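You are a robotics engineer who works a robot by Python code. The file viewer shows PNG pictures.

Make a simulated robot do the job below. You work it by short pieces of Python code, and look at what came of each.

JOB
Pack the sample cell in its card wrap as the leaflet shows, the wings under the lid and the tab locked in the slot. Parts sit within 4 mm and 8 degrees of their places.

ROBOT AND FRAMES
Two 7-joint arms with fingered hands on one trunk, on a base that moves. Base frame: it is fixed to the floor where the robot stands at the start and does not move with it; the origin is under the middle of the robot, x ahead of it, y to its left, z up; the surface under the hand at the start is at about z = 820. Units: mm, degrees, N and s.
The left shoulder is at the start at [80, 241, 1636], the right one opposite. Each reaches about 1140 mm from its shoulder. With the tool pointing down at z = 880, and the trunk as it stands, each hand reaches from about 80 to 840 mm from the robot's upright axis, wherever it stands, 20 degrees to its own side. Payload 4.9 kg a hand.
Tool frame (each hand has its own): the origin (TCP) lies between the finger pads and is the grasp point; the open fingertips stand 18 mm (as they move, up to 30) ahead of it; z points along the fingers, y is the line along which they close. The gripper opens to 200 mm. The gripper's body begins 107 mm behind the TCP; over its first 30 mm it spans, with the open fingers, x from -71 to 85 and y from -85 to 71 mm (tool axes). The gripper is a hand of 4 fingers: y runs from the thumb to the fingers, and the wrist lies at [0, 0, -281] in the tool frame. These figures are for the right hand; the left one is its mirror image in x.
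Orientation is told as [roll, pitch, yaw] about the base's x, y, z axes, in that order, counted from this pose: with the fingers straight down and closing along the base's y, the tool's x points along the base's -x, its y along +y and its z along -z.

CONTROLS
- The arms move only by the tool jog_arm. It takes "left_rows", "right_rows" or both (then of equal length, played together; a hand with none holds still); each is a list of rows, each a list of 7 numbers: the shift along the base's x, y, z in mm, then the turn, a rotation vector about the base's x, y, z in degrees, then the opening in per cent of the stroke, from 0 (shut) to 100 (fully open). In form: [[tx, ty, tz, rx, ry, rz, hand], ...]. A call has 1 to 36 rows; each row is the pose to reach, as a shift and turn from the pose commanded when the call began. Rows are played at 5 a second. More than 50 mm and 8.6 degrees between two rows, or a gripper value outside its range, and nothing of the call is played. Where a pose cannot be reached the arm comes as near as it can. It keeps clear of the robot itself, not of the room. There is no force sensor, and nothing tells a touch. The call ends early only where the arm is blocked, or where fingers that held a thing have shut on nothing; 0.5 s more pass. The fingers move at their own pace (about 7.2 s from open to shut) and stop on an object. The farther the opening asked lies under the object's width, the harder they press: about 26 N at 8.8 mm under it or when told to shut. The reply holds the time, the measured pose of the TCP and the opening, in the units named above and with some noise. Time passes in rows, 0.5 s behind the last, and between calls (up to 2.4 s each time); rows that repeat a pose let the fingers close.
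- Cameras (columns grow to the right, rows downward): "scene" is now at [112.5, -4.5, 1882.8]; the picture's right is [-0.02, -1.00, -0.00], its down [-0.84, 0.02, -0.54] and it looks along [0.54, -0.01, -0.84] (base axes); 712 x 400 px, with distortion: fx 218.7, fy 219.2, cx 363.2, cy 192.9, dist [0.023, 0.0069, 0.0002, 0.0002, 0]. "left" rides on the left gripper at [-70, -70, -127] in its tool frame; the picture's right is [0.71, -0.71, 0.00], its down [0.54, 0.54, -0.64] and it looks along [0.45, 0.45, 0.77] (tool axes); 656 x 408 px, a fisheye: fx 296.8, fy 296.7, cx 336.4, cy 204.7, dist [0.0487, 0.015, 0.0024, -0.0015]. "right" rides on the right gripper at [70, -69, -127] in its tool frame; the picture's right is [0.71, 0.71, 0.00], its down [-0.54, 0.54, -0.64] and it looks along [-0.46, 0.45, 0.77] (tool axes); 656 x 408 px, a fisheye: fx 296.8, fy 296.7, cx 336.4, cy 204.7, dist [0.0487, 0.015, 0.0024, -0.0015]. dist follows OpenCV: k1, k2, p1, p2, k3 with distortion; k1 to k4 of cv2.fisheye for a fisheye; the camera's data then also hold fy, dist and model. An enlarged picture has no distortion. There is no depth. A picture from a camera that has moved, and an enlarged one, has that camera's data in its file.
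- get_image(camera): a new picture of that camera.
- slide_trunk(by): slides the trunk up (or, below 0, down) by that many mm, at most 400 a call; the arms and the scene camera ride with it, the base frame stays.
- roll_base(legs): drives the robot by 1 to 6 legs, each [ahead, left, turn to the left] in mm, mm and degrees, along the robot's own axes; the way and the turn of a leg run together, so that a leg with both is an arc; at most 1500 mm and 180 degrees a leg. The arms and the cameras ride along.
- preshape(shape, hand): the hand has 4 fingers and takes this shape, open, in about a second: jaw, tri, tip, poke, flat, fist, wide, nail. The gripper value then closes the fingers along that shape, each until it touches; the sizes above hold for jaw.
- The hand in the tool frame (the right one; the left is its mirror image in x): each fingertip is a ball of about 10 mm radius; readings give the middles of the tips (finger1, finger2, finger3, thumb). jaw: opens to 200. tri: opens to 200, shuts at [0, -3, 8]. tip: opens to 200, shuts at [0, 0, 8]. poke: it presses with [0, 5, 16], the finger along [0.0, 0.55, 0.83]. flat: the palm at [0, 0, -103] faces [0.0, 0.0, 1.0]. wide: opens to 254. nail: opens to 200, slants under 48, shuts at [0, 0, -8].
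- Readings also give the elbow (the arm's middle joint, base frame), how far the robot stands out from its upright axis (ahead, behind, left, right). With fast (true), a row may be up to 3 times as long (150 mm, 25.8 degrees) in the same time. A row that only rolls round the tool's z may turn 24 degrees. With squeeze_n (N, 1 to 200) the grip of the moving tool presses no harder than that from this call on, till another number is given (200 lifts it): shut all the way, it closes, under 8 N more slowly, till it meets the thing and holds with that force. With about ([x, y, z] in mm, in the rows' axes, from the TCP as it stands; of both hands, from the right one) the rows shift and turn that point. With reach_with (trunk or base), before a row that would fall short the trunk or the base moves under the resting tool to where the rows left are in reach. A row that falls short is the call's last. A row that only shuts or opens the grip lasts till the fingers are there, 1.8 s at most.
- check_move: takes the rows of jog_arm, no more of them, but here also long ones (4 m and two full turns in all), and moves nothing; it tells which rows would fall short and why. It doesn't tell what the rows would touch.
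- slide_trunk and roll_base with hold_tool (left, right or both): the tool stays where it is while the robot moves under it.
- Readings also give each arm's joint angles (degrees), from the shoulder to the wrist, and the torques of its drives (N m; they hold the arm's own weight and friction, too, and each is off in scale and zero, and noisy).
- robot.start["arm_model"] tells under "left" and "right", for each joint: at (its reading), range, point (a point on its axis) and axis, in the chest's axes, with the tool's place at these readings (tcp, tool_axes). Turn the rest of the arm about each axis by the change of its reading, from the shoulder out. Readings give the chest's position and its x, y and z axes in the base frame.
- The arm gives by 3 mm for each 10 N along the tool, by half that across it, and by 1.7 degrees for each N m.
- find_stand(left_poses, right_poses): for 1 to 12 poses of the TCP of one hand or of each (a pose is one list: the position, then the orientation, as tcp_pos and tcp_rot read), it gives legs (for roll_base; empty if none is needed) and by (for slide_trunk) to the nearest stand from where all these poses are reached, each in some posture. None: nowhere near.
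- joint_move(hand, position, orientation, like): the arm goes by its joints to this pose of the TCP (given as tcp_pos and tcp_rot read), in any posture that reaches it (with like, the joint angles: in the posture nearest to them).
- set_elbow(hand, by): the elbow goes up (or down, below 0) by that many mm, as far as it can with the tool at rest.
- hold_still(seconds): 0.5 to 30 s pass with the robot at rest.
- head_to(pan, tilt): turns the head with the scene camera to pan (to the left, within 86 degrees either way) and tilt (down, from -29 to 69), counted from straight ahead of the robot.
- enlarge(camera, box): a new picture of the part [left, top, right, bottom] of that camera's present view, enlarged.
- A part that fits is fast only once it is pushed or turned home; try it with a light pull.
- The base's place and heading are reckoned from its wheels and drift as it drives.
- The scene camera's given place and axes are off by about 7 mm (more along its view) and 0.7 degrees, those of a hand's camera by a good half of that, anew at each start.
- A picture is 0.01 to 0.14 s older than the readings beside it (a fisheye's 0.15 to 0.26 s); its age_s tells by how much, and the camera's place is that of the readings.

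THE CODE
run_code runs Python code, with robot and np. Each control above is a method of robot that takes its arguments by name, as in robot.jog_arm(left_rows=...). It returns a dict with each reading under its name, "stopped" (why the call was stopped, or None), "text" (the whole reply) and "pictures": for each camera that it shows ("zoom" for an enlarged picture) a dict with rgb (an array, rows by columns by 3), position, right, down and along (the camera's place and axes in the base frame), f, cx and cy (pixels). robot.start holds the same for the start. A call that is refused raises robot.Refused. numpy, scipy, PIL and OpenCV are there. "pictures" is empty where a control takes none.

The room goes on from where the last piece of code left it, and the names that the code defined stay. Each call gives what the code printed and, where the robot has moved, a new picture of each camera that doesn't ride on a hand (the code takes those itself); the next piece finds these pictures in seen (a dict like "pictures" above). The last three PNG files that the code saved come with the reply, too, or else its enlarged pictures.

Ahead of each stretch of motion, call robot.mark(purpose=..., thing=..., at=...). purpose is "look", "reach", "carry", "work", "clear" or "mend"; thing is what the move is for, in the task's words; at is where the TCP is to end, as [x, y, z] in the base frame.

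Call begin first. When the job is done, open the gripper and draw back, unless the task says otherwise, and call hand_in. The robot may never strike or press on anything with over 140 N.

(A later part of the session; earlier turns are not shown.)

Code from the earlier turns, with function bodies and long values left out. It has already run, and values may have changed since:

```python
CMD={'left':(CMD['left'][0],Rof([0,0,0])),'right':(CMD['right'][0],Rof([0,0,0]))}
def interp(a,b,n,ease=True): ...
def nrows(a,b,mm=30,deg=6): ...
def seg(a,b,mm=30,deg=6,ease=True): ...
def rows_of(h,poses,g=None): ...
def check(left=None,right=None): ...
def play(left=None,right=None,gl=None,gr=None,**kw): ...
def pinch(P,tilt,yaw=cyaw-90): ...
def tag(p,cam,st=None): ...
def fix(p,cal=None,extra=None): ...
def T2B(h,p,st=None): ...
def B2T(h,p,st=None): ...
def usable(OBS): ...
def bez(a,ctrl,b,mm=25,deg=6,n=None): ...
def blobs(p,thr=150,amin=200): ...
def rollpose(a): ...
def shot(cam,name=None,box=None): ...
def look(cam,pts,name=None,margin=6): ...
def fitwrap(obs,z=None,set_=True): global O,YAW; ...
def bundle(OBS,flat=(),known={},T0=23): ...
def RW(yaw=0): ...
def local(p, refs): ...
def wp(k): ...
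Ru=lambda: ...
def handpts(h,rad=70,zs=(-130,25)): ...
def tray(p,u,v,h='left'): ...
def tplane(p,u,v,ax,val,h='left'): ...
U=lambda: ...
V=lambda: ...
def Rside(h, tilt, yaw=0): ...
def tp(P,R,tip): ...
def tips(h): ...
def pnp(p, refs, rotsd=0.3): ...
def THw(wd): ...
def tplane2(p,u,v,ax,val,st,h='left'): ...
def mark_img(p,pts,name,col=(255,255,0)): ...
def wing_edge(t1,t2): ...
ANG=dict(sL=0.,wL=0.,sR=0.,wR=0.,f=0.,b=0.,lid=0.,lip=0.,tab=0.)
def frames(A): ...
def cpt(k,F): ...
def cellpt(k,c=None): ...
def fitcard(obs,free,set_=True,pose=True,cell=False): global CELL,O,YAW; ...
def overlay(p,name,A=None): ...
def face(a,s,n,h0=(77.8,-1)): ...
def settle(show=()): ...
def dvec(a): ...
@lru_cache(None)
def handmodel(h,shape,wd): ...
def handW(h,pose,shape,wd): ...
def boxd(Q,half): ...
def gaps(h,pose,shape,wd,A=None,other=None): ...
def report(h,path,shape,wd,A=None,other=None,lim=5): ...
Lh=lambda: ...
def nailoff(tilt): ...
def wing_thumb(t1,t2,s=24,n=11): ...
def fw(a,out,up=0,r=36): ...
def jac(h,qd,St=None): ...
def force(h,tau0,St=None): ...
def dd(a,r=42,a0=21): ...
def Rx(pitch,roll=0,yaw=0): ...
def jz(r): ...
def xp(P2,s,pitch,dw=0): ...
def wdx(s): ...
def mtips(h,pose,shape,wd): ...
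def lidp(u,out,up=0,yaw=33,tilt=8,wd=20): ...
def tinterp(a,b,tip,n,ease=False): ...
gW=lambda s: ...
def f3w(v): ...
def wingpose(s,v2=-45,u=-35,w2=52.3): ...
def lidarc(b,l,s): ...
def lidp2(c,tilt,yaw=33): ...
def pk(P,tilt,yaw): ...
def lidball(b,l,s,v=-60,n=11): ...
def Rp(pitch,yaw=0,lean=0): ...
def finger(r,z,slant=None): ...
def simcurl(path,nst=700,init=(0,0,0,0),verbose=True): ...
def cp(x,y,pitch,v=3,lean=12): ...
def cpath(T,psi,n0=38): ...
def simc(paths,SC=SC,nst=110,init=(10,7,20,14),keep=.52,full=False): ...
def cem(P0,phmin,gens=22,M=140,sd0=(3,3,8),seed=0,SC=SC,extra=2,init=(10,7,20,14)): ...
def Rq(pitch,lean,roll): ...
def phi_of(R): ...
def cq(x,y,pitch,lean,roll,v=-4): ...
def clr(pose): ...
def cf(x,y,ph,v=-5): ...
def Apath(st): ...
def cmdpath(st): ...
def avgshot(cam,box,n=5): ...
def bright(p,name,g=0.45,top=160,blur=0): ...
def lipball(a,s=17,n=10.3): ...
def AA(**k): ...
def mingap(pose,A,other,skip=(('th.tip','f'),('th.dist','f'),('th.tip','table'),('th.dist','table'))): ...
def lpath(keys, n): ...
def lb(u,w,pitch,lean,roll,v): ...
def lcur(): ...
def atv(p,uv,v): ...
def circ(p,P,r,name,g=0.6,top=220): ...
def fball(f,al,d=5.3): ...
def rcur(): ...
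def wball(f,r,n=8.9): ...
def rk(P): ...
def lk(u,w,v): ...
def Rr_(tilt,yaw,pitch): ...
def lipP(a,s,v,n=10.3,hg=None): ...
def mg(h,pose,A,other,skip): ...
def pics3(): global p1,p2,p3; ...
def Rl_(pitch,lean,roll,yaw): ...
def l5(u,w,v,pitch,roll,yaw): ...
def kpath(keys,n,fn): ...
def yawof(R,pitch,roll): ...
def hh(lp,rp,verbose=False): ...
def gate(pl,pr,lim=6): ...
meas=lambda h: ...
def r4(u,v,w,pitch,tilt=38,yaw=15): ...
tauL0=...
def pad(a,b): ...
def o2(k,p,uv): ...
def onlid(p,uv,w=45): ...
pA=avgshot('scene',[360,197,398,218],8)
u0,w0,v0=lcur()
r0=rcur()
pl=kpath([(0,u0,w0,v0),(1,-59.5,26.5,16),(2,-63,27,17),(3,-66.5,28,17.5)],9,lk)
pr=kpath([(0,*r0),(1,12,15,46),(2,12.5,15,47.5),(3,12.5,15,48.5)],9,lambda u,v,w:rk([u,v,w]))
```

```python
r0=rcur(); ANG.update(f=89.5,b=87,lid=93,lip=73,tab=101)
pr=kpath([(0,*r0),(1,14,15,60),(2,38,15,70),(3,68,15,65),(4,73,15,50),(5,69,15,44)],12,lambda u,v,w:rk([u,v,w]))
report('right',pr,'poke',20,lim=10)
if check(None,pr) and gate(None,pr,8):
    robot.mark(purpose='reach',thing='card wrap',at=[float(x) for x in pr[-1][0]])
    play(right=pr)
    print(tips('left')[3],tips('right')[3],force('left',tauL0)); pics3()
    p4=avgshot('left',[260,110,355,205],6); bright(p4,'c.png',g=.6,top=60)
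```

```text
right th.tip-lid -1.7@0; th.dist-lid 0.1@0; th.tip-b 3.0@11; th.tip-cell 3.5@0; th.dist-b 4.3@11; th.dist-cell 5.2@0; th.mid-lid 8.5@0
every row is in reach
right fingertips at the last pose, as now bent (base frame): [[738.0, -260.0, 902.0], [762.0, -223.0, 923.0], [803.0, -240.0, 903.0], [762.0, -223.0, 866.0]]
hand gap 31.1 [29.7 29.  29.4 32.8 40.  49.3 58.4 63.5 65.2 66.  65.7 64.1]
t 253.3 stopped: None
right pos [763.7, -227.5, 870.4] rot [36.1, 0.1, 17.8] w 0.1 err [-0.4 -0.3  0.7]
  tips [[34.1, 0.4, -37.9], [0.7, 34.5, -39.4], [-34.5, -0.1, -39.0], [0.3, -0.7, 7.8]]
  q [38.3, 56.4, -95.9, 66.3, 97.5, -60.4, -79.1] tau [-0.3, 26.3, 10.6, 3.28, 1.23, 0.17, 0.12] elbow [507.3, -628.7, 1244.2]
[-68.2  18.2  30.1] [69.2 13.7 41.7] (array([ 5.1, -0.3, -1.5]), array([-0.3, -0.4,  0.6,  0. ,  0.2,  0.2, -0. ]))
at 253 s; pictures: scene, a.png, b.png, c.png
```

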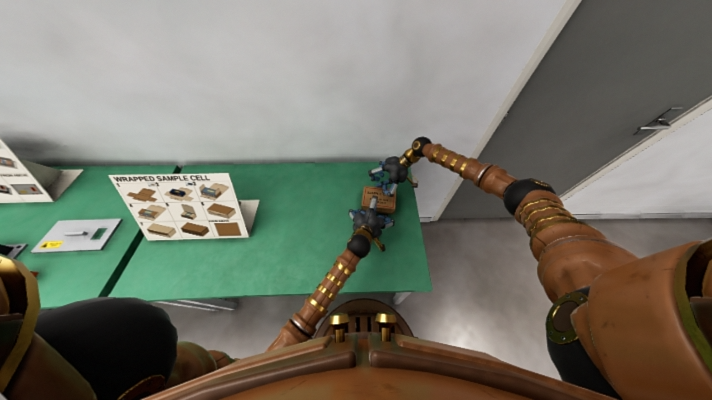

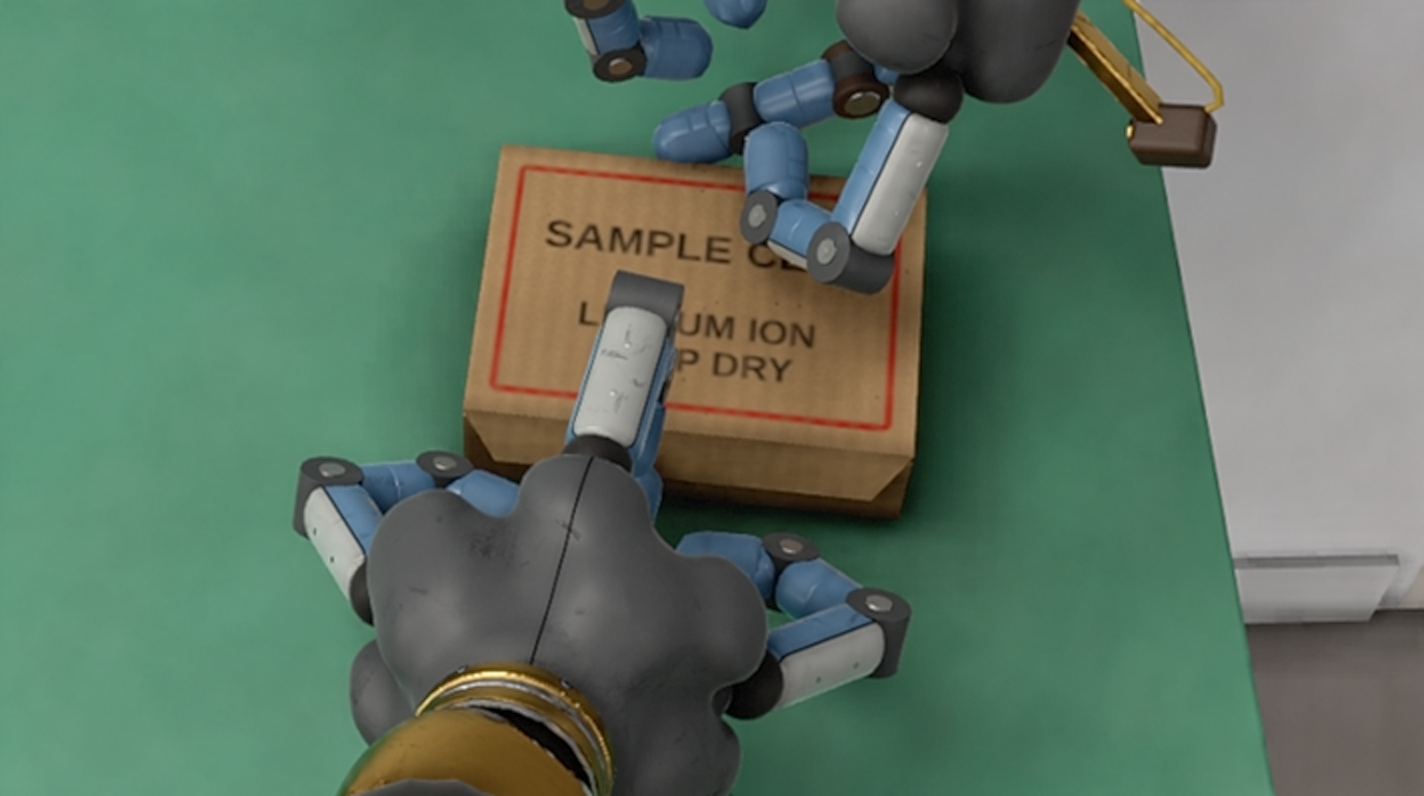

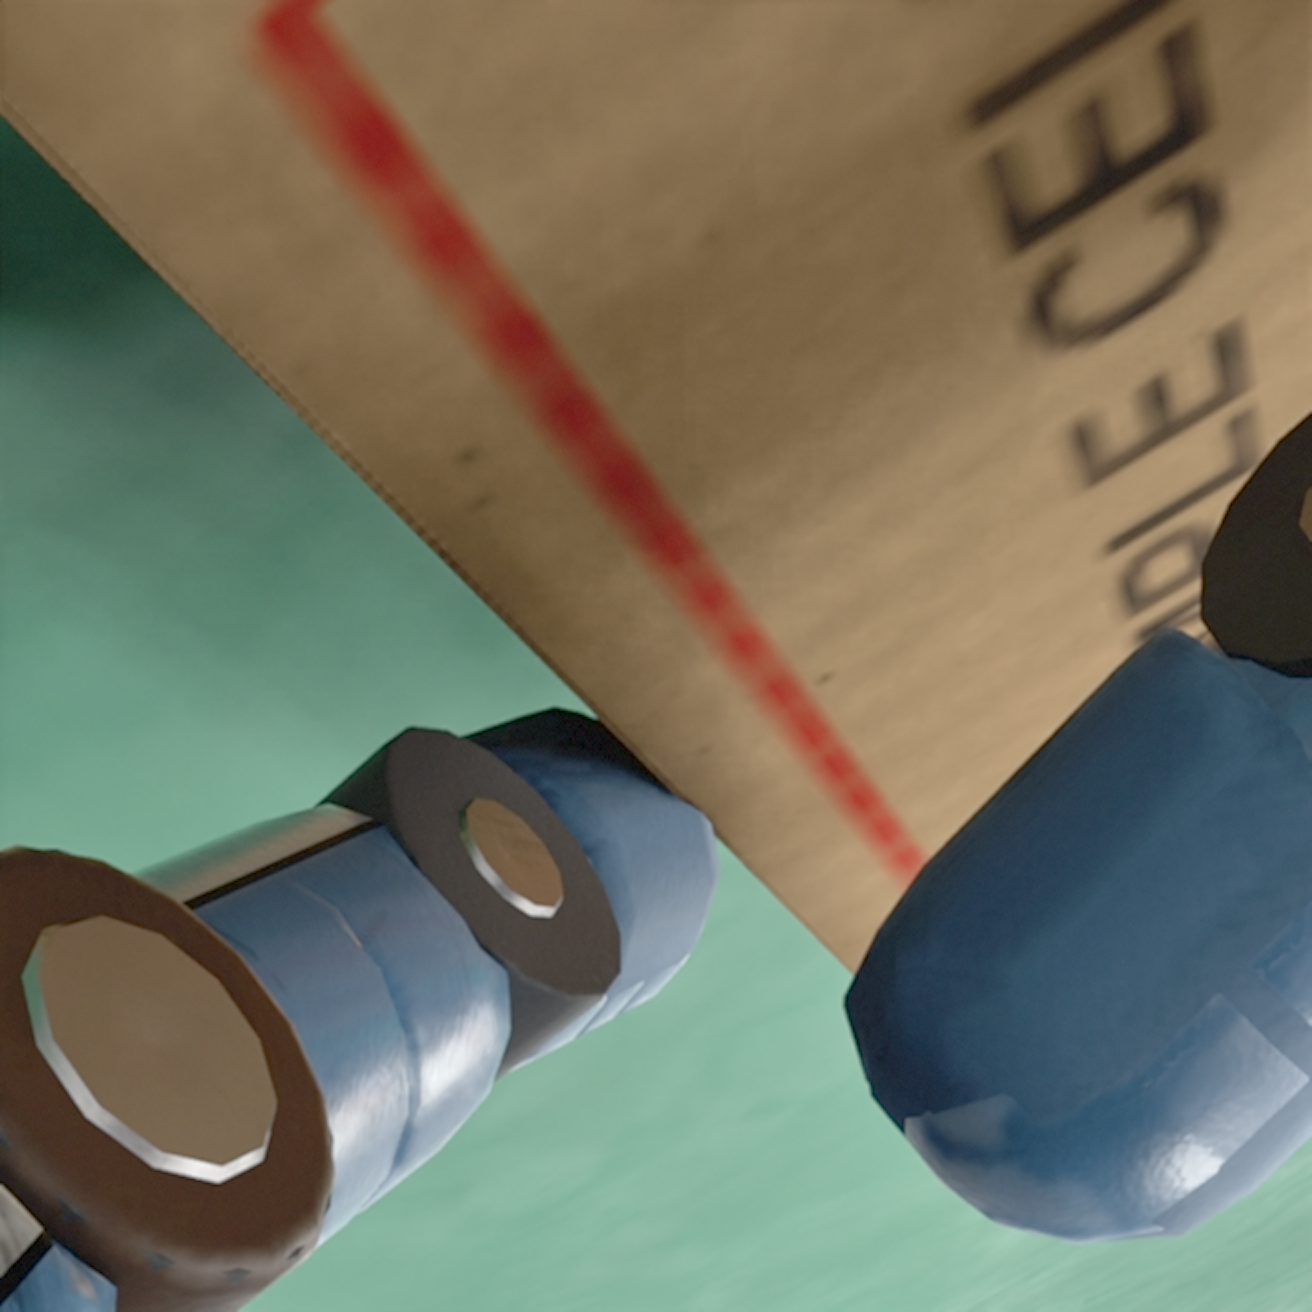

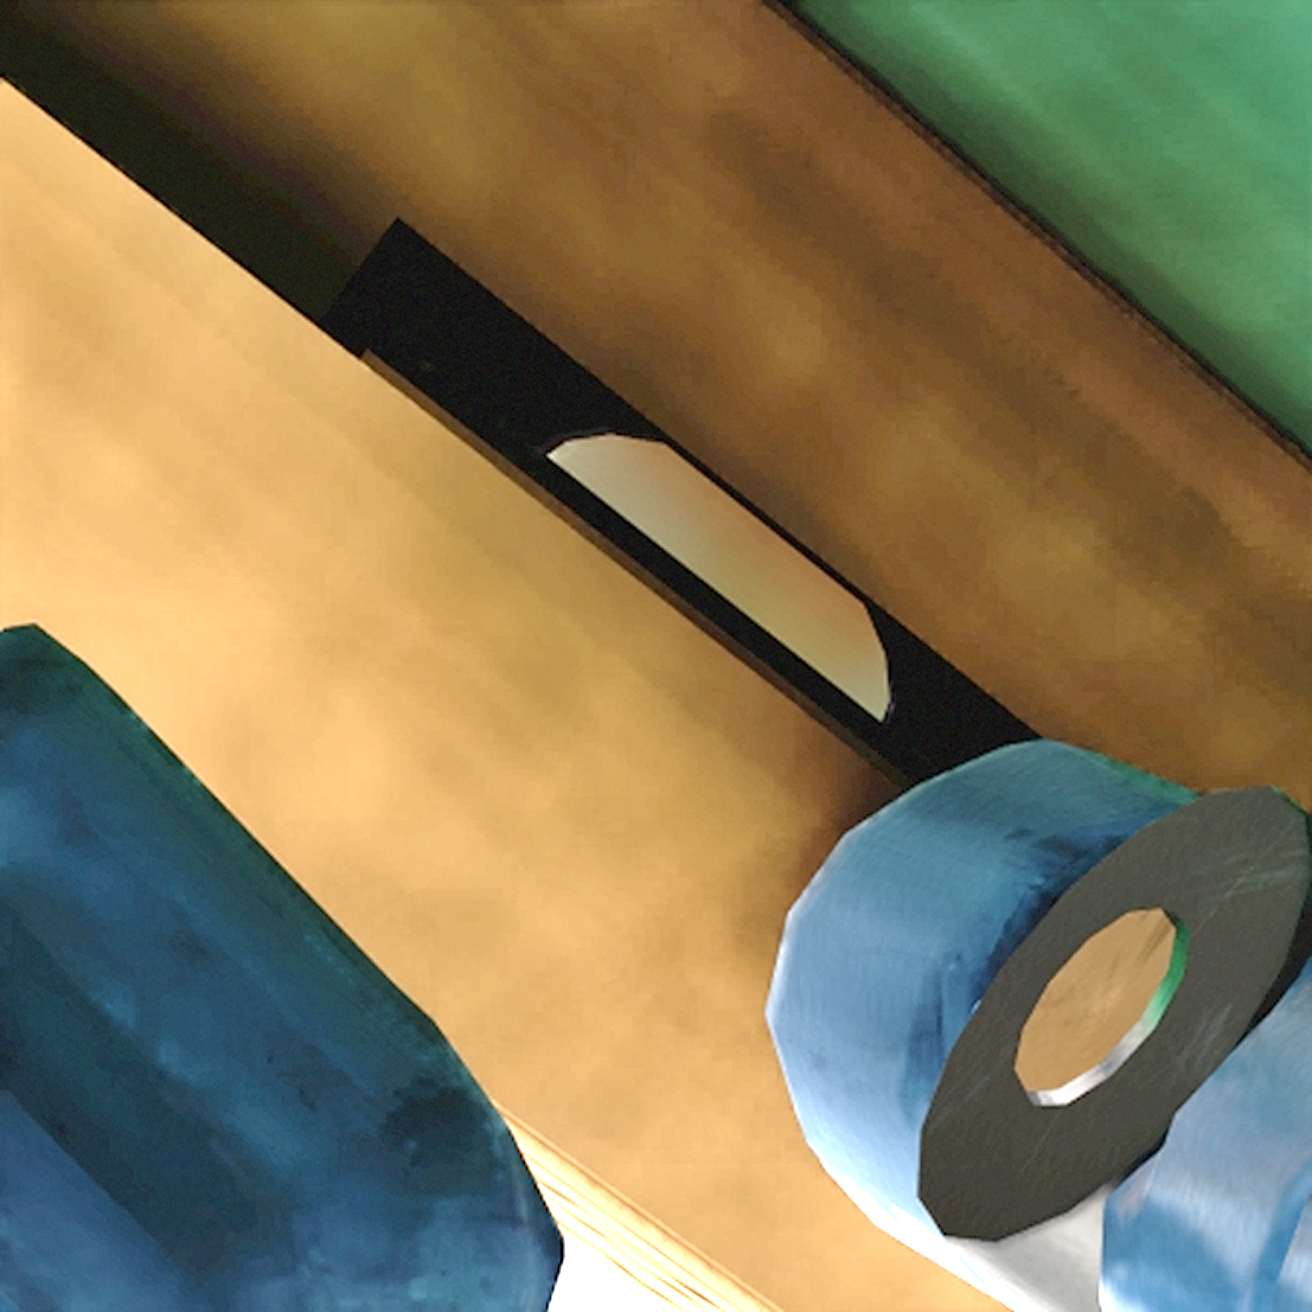

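```python
u0,w0,v0=lcur(); r0=rcur()
pl=kpath([(0,u0,w0,v0),(1,u0,27,16.5),(2,u0,25,15.5),(3,u0,24.5,15),(4,u0,26,15),(5,u0,27.5,15)],13,lk)
pr=kpath([(0,*r0),(1,64,15,43.5),(2,58,15,43),(3,53.5,15,43),(4,53,15,43),(5,52.5,15,43)],13,lambda u,v,w:rk([u,v,w]))
if check(pl,pr) and gate(pl,pr,8):
    robot.mark(purpose='work',thing='tab',at=[float(x) for x in pr[-1][0]])
    play(left=pl,right=pr)
    print(tips('left')[3],tips('right')[3],force('left',tauL0)); pics3()
    p4=avgshot('left',[260,110,355,205],6); bright(p4,'c.png',g=.6,top=60)
    pA=avgshot('scene',[360,197,398,218],8); bright(pA,'b.png',g=.7,top=200)
```

```text
every row is in reach
left fingertips at the last pose, as now bent (base frame): [[583.0, -254.0, 879.0], [608.0, -222.0, 905.0], [592.0, -186.0, 878.0], [625.0, -225.0, 851.0]]
right fingertips at the last pose, as now bent (base frame): [[721.0, -260.0, 901.0], [745.0, -223.0, 922.0], [786.0, -240.0, 902.0], [745.0, -224.0, 864.0]]
hand gap 64.1 [62.6 61.  59.4 57.5 55.7 54.1 52.7 52.1 52.  52.  52.  51.9 51.9]
t 256.3 stopped: None
left pos [615.8, -224.0, 855.0] rot [53.2, -0.4, -97.2] w 0.1 err [-2.6  1.  -0.4]
  tips [[-33.8, -0.1, -37.6], [0.0, 33.8, -37.8], [34.4, 0.1, -38.8], [0.3, -1.2, 8.9]]
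  q [-22.8, -13.1, -13.7, 104.8, -25.7, -42.5, 29.1] tau [3.87, 7.82, 4.87, 14.74, -1.16, 2.64, -0.51] elbow [19.8, -9.6, 1049.8]
right pos [751.8, -229.7, 871.5] rot [35.9, -0.5, 17.6] w 0.1 err [ 4.2 -2.   2.8]
  tips [[34.1, 0.4, -37.9], [0.7, 34.5, -39.4], [-34.5, -0.1, -39.0], [0.4, -0.8, 8.2]]
  q [40.6, 56.0, -97.1, 70.1, 95.5, -59.5, -76.7] tau [-3.3, 18.43, 5.86, 6.99, 2.36, -2.94, 0.13] elbow [502.1, -642.9, 1241.5]
[-70.8  16.9  26.7] [57.2 12.  42.4] (array([ 8. ,  0.4, -0.9]), array([-0.4, -0.4,  0.7,  0. ,  0.2,  0.2, -0. ]))
at 256 s; pictures: scene, a.png, c.png, b.png
```

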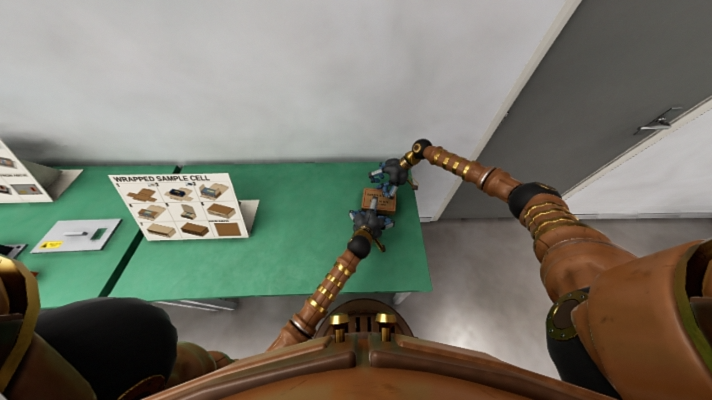

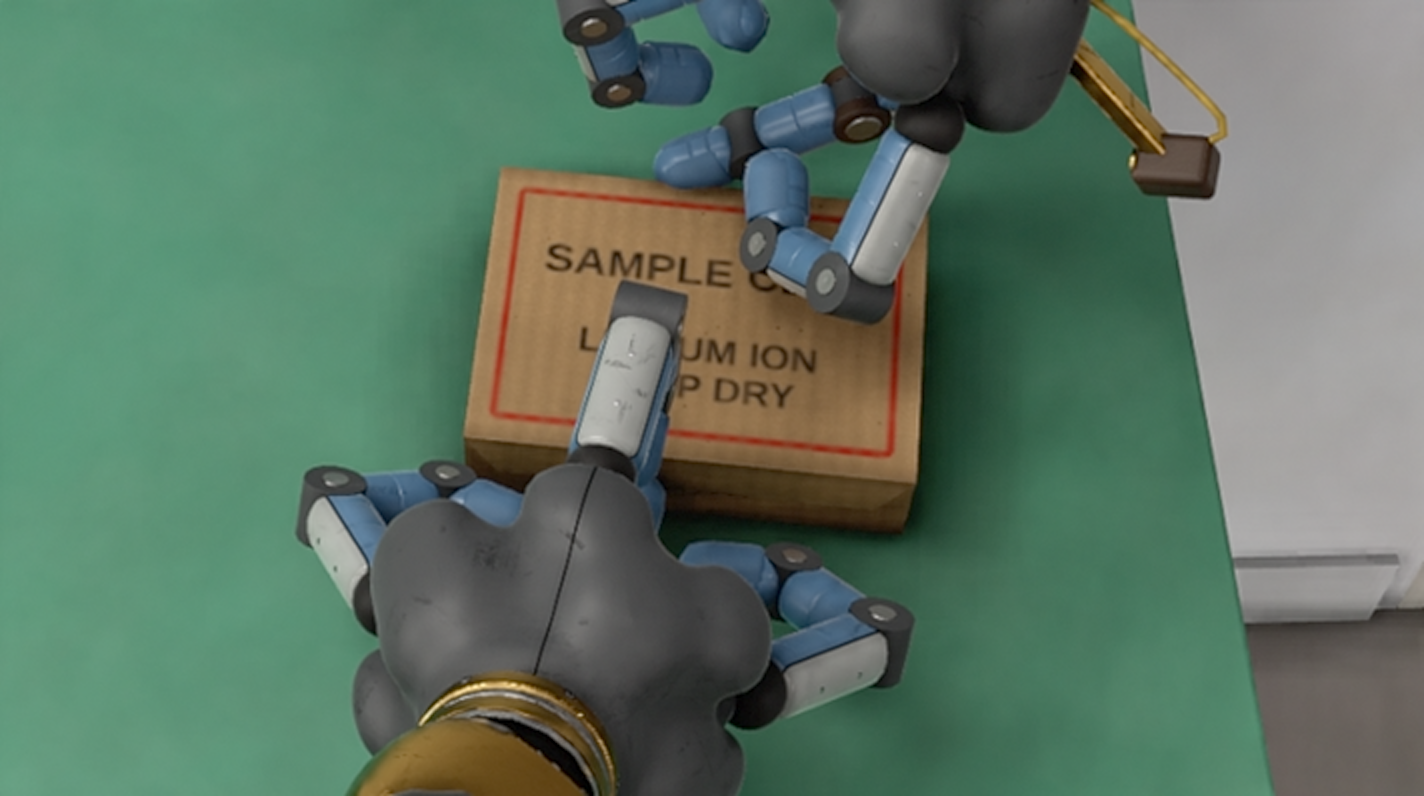

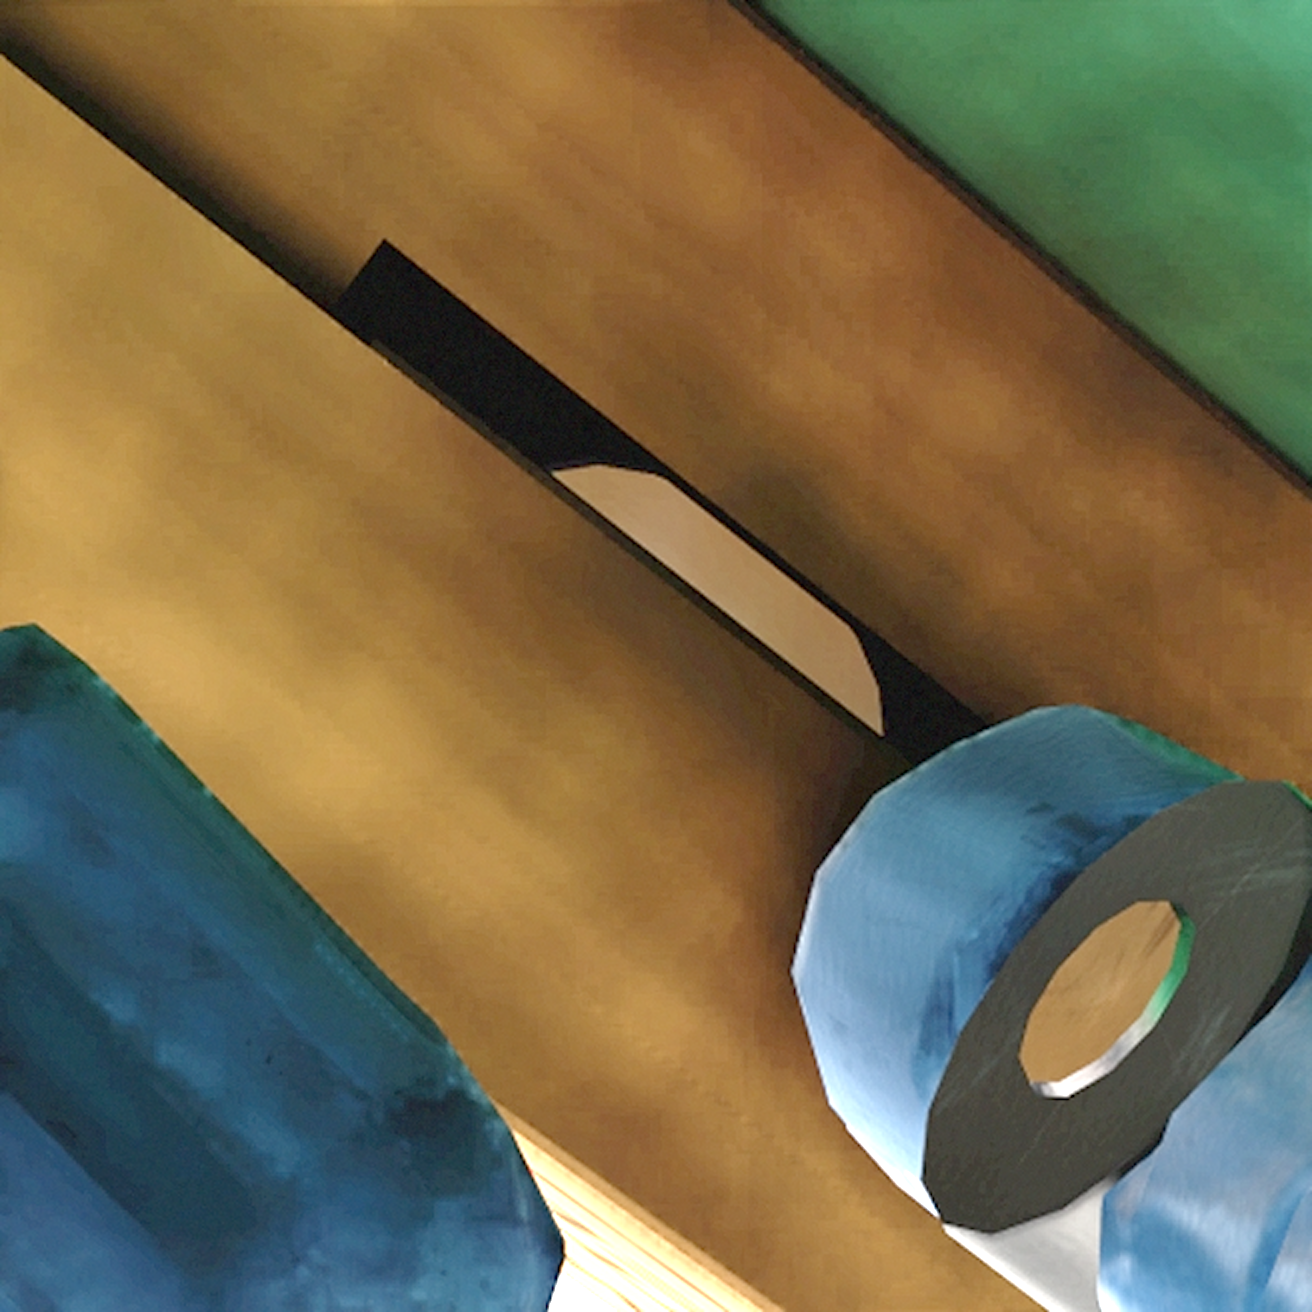

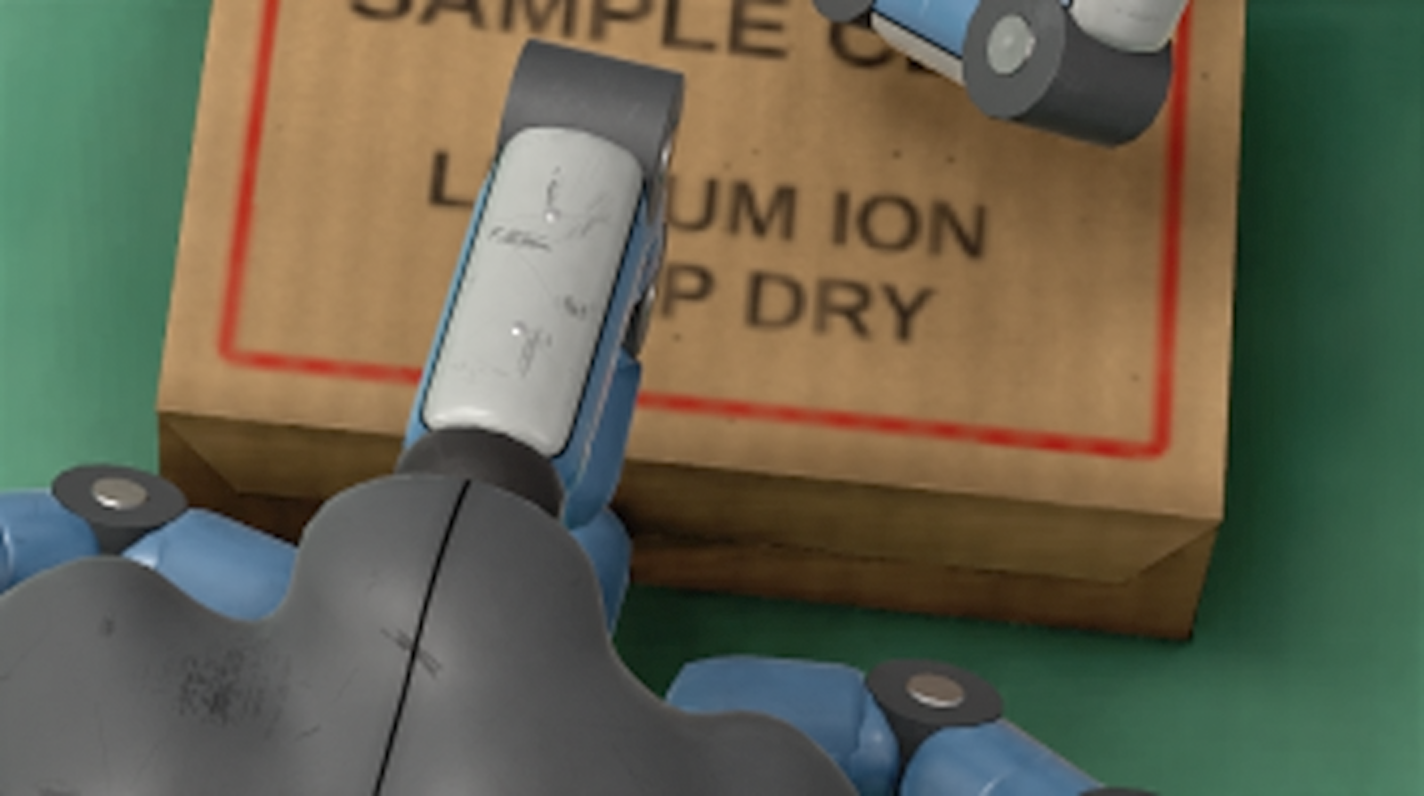

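```python
u0,w0,v0=lcur(); r0=rcur()
pl=kpath([(0,u0,w0,v0),(1,u0+.7,29,15),(2,u0+1.2,30.3,15)],5,lk)
if check(pl,None) and gate(pl,None,8):
    robot.mark(purpose='work',thing='tab',at=[float(x) for x in pl[-1][0]])
    play(left=pl)
    print(tips('left')[3],tips('right')[3],force('left',tauL0))
    p4=avgshot('left',[260,110,355,205],6); bright(p4,'c.png',g=.6,top=60)
    pA=avgshot('scene',[360,197,398,218],8); bright(pA,'b.png',g=.7,top=200)
```

```text
every row is in reach
left fingertips at the last pose, as now bent (base frame): [[584.0, -254.0, 882.0], [610.0, -222.0, 908.0], [593.0, -186.0, 881.0], [626.0, -225.0, 852.0]]
hand gap 51.9 [51.7 51.7 51.6 51.5 51.5]
t 257.8 stopped: None
left pos [616.8, -224.0, 857.6] rot [53.1, -0.4, -97.0] w 0.1 err [-2.8  1.  -0.6]
  tips [[-33.8, -0.1, -37.6], [0.0, 33.8, -37.8], [34.4, 0.1, -38.8], [0.4, -3.8, 9.3]]
  q [-22.8, -12.9, -13.7, 105.2, -25.3, -43.2, 28.7] tau [3.93, 8.85, 5.44, 16.18, -1.58, 3.63, -0.44] elbow [20.5, -10.7, 1047.4]
[-71.   17.2  27. ] [57.6 13.  41.7] (array([8.8, 0.5, 1.6]), array([-0.6, -1.2,  1. , -0.2,  0.1,  0.6,  0. ]))
at 258 s; pictures: scene, c.png, b.png
```

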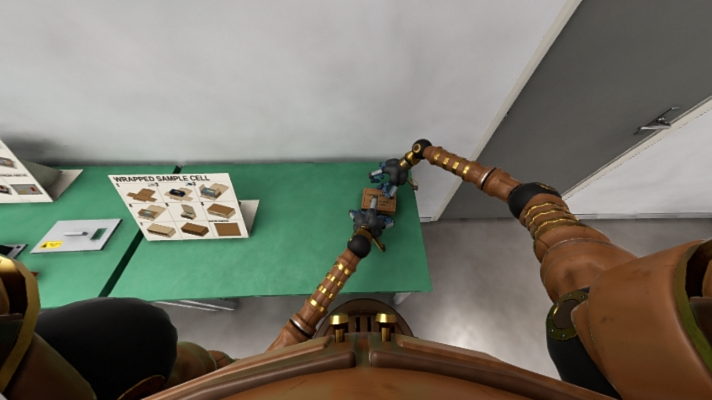

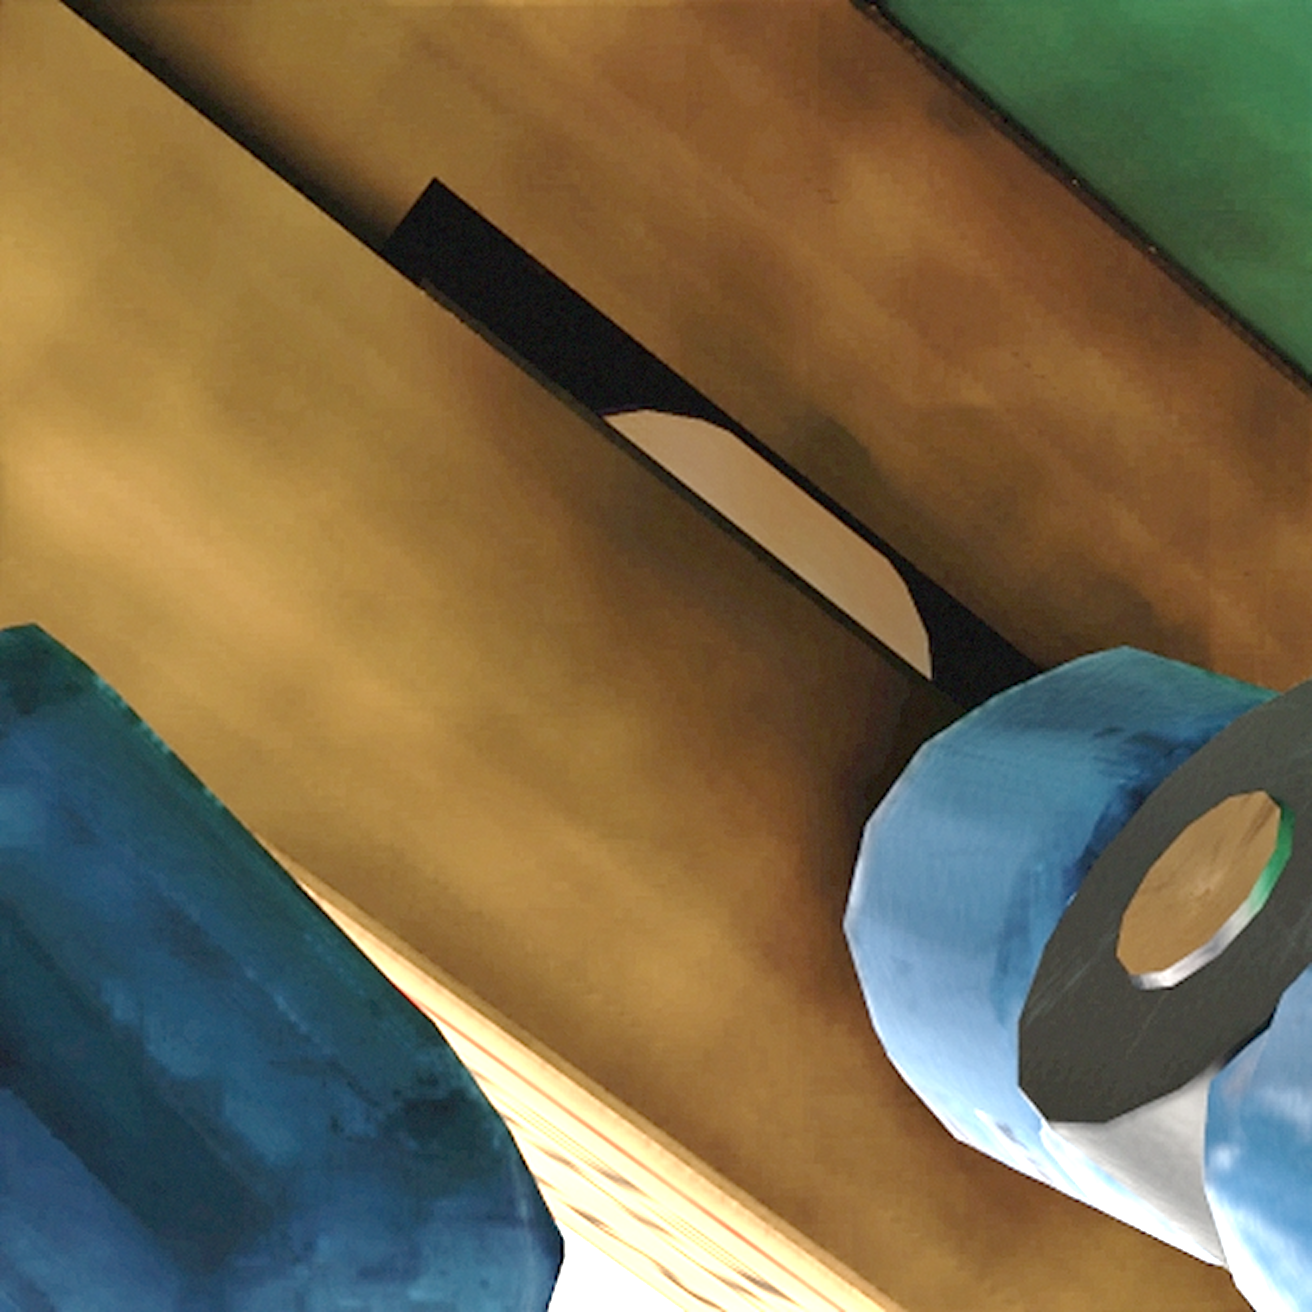

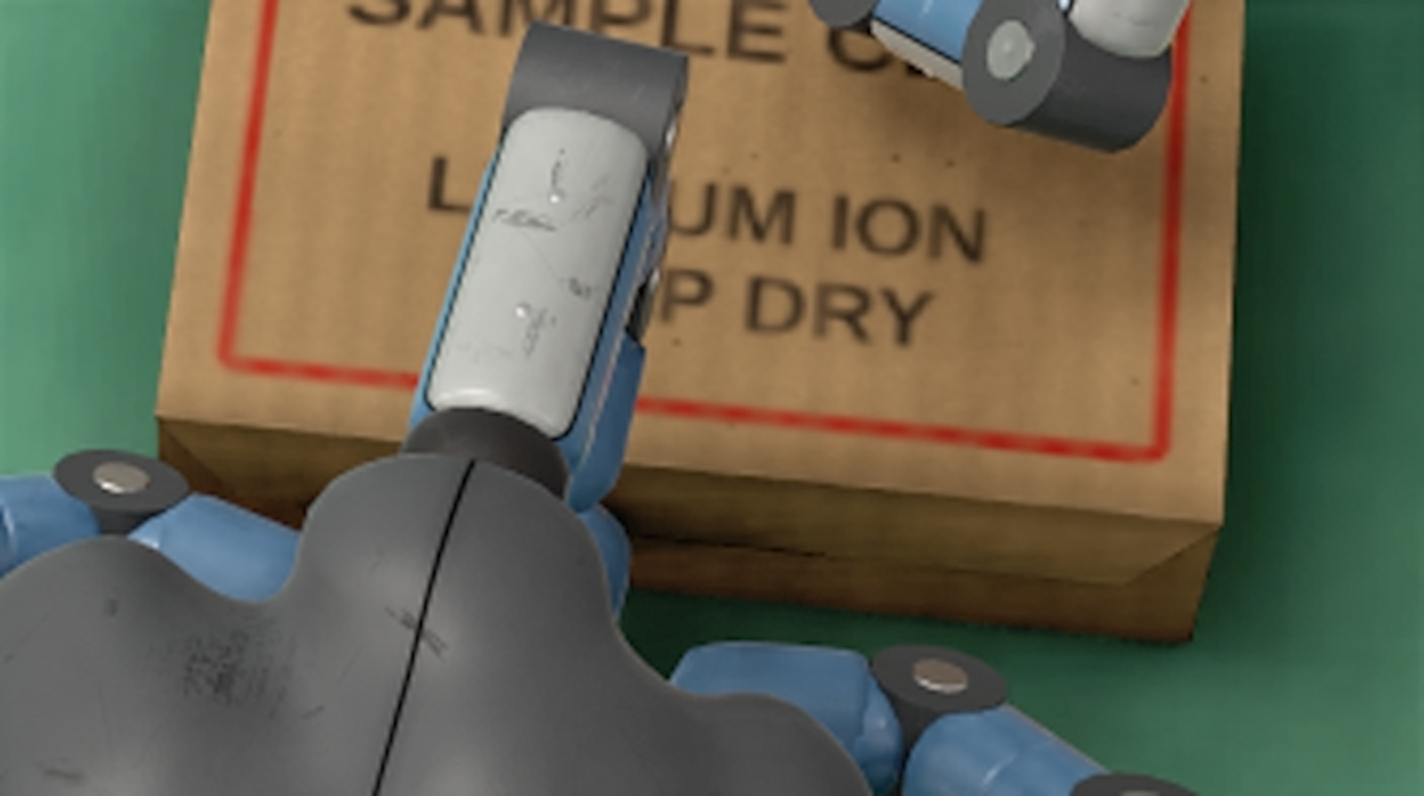

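```python
u0,w0,v0=lcur(); r0=rcur()
pl=kpath([(0,u0,w0,v0),(1,-66.5,30.5,15),(2,-69.5,30.5,15.3),(3,-74,30.5,16)],10,lk)
pr=kpath([(0,*r0),(1,52.7,15,43),(2,53.5,15,43),(3,54.5,15,43)],10,lambda u,v,w:rk([u,v,w]))
if check(pl,pr) and gate(pl,pr,8):
    robot.mark(purpose='work',thing='tab',at=[float(x) for x in pl[-1][0]])
    play(left=pl,right=pr)
    print(tips('left')[3],tips('right')[3],force('left',tauL0))
    p4=avgshot('left',[260,110,355,205],6); bright(p4,'c.png',g=.6,top=60)
    pB=avgshot('scene',[360,197,398,218],8); bright(pB,'b.png',g=.7,top=200)
```

```text
every row is in reach
left fingertips at the last pose, as now bent (base frame): [[576.0, -253.0, 882.0], [601.0, -222.0, 908.0], [584.0, -186.0, 881.0], [617.0, -224.0, 849.0]]
right fingertips at the last pose, as now bent (base frame): [[723.0, -260.0, 901.0], [747.0, -223.0, 922.0], [788.0, -240.0, 902.0], [747.0, -224.0, 864.0]]
hand gap 51.5 [51.6 51.8 52.1 52.5 53.  53.8 54.8 55.8 56.9 58.1]
t 260.3 stopped: None
left pos [610.8, -223.3, 858.7] rot [53.2, -0.5, -97.1] w 0.1 err [-0.1  1.   0.3]
  tips [[-33.8, -0.1, -37.6], [0.0, 33.8, -37.8], [34.4, 0.1, -38.8], [-0.4, -1.4, 8.4]]
  q [-22.8, -13.6, -13.9, 105.7, -25.9, -42.8, 29.2] tau [2.26, 6.94, 2.74, 18.29, -1.22, 3.83, -0.48] elbow [15.9, -8.7, 1050.9]
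right pos [749.5, -228.5, 870.3] rot [36.0, 0.1, 17.8] w 0.1 err [-0.1 -0.9  1.6]
  tips [[34.1, 0.4, -37.9], [0.7, 34.5, -39.4], [-34.5, -0.1, -39.0], [-0.1, 0.6, 6.3]]
  q [40.4, 55.9, -97.1, 69.8, 95.7, -60.0, -77.0] tau [-0.27, 23.91, 11.45, 4.82, 1.67, 0.03, 0.09] elbow [500.0, -640.9, 1240.1]
[-76.4  17.2  30.6] [55.3 13.4 43.6] (array([0.5, 0.2, 7.2]), array([-0.2, -1.3,  0.7, -0.2,  0.1,  0.7, -0. ]))
at 260 s; pictures: scene, c.png, b.png
```

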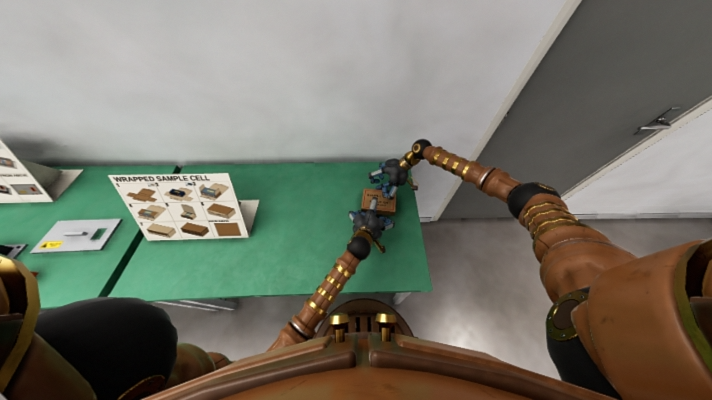

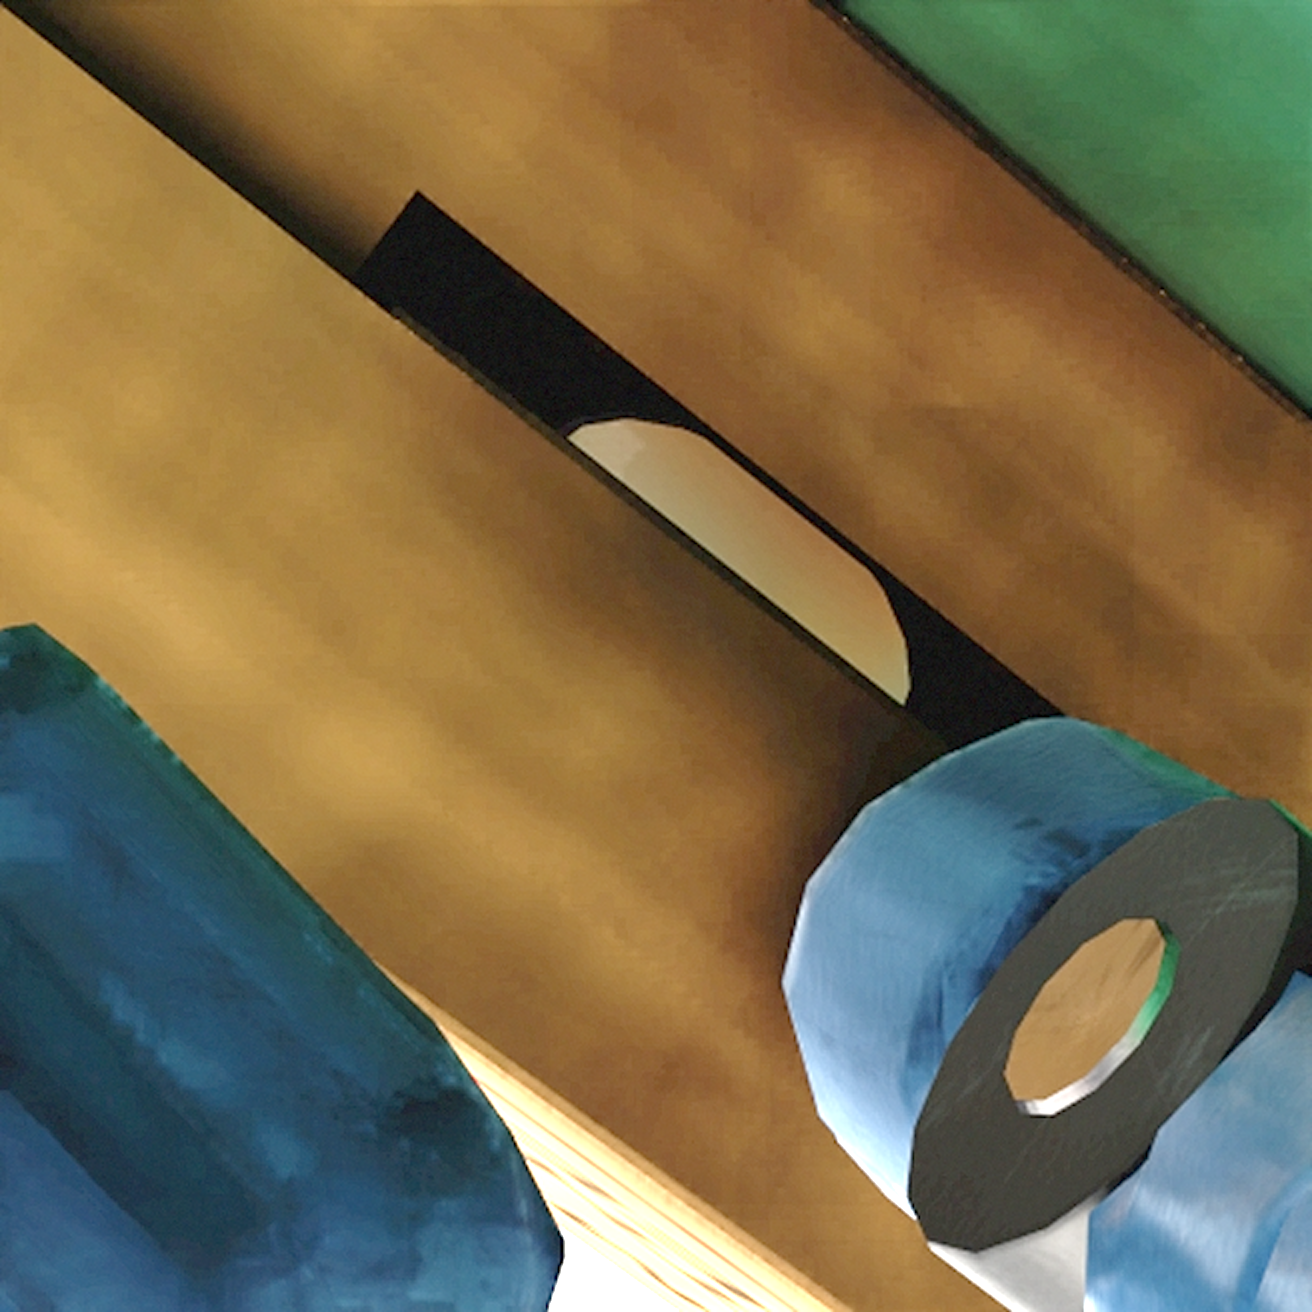

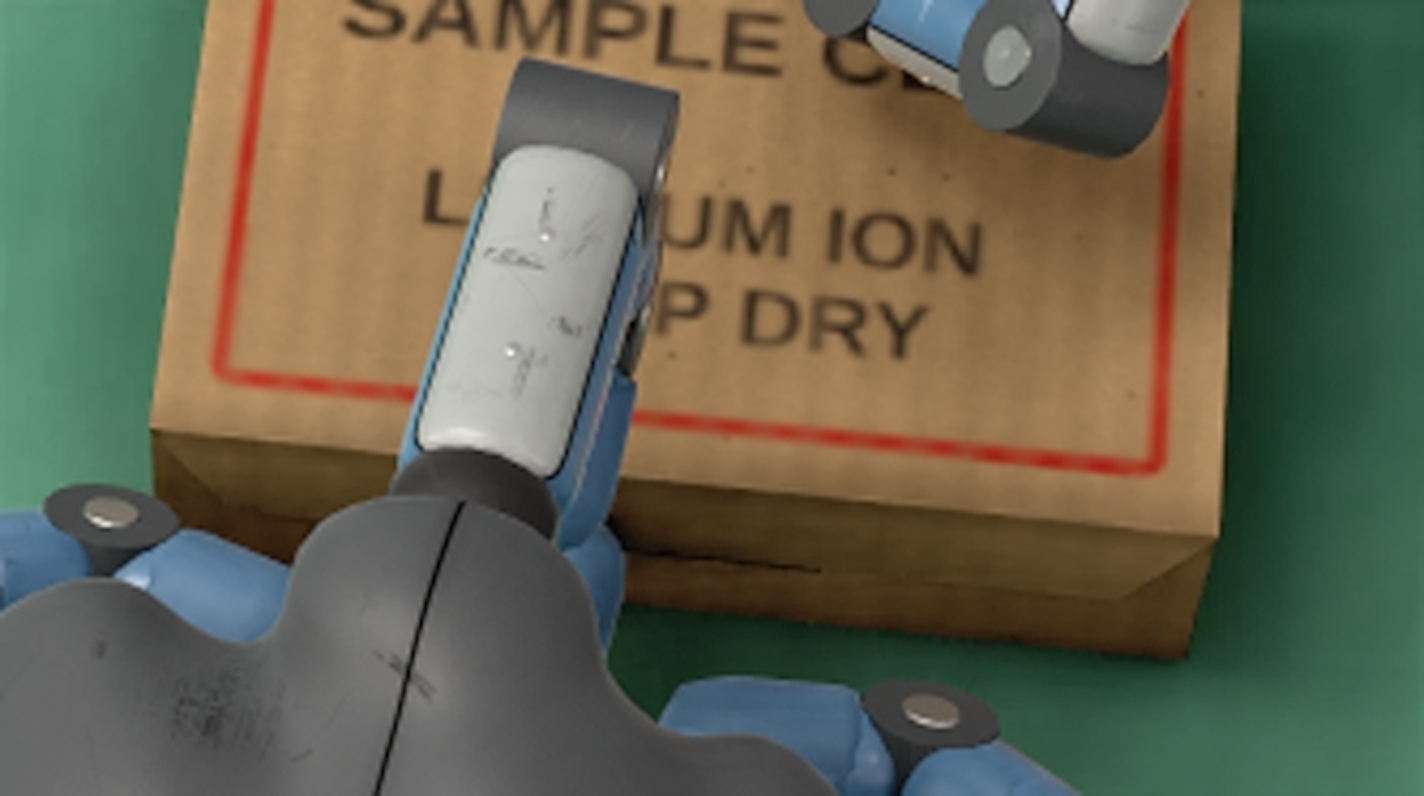

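```python
u0,w0,v0=lcur()
pl=kpath([(0,u0,w0,v0),(1,-79,31,17)],5,lk)
if check(pl,None) and gate(pl,None,8):
    robot.mark(purpose='clear',thing='tab',at=[float(x) for x in pl[-1][0]])
    play(left=pl)
    print(tips('left')[3],tips('right')[3],force('left',tauL0))
    p4=avgshot('left',[260,110,355,205],6); bright(p4,'c.png',g=.6,top=60)
    pB=avgshot('scene',[360,197,398,218],8); bright(pB,'b.png',g=.7,top=200)
```

```text
every row is in reach
left fingertips at the last pose, as now bent (base frame): [[571.0, -252.0, 882.0], [596.0, -221.0, 909.0], [579.0, -185.0, 882.0], [612.0, -223.0, 853.0]]
hand gap 58.8 [59.2 60.  60.8 61.6 62.4]
t 261.8 stopped: None
left pos [606.1, -221.8, 858.2] rot [53.3, -0.5, -97.1] w 0.1 err [ 0.3  1.6 -0.7]
  tips [[-33.8, -0.1, -37.6], [0.0, 33.8, -37.8], [34.4, 0.1, -38.8], [-0.5, 5.3, 4.6]]
  q [-22.8, -14.3, -13.9, 106.3, -26.2, -42.6, 29.2] tau [2.63, 4.5, 2.35, 14.13, -0.54, 2.14, -0.43] elbow [10.5, -6.9, 1050.0]
[-80.1  18.6  37.7] [54.8 14.9 40.5] (array([ 1.8, -0.4, -0.2]), array([ 0.2, -0.4,  0.3,  0.1,  0.3,  0.2,  0. ]))
at 262 s; pictures: scene, c.png, b.png
```

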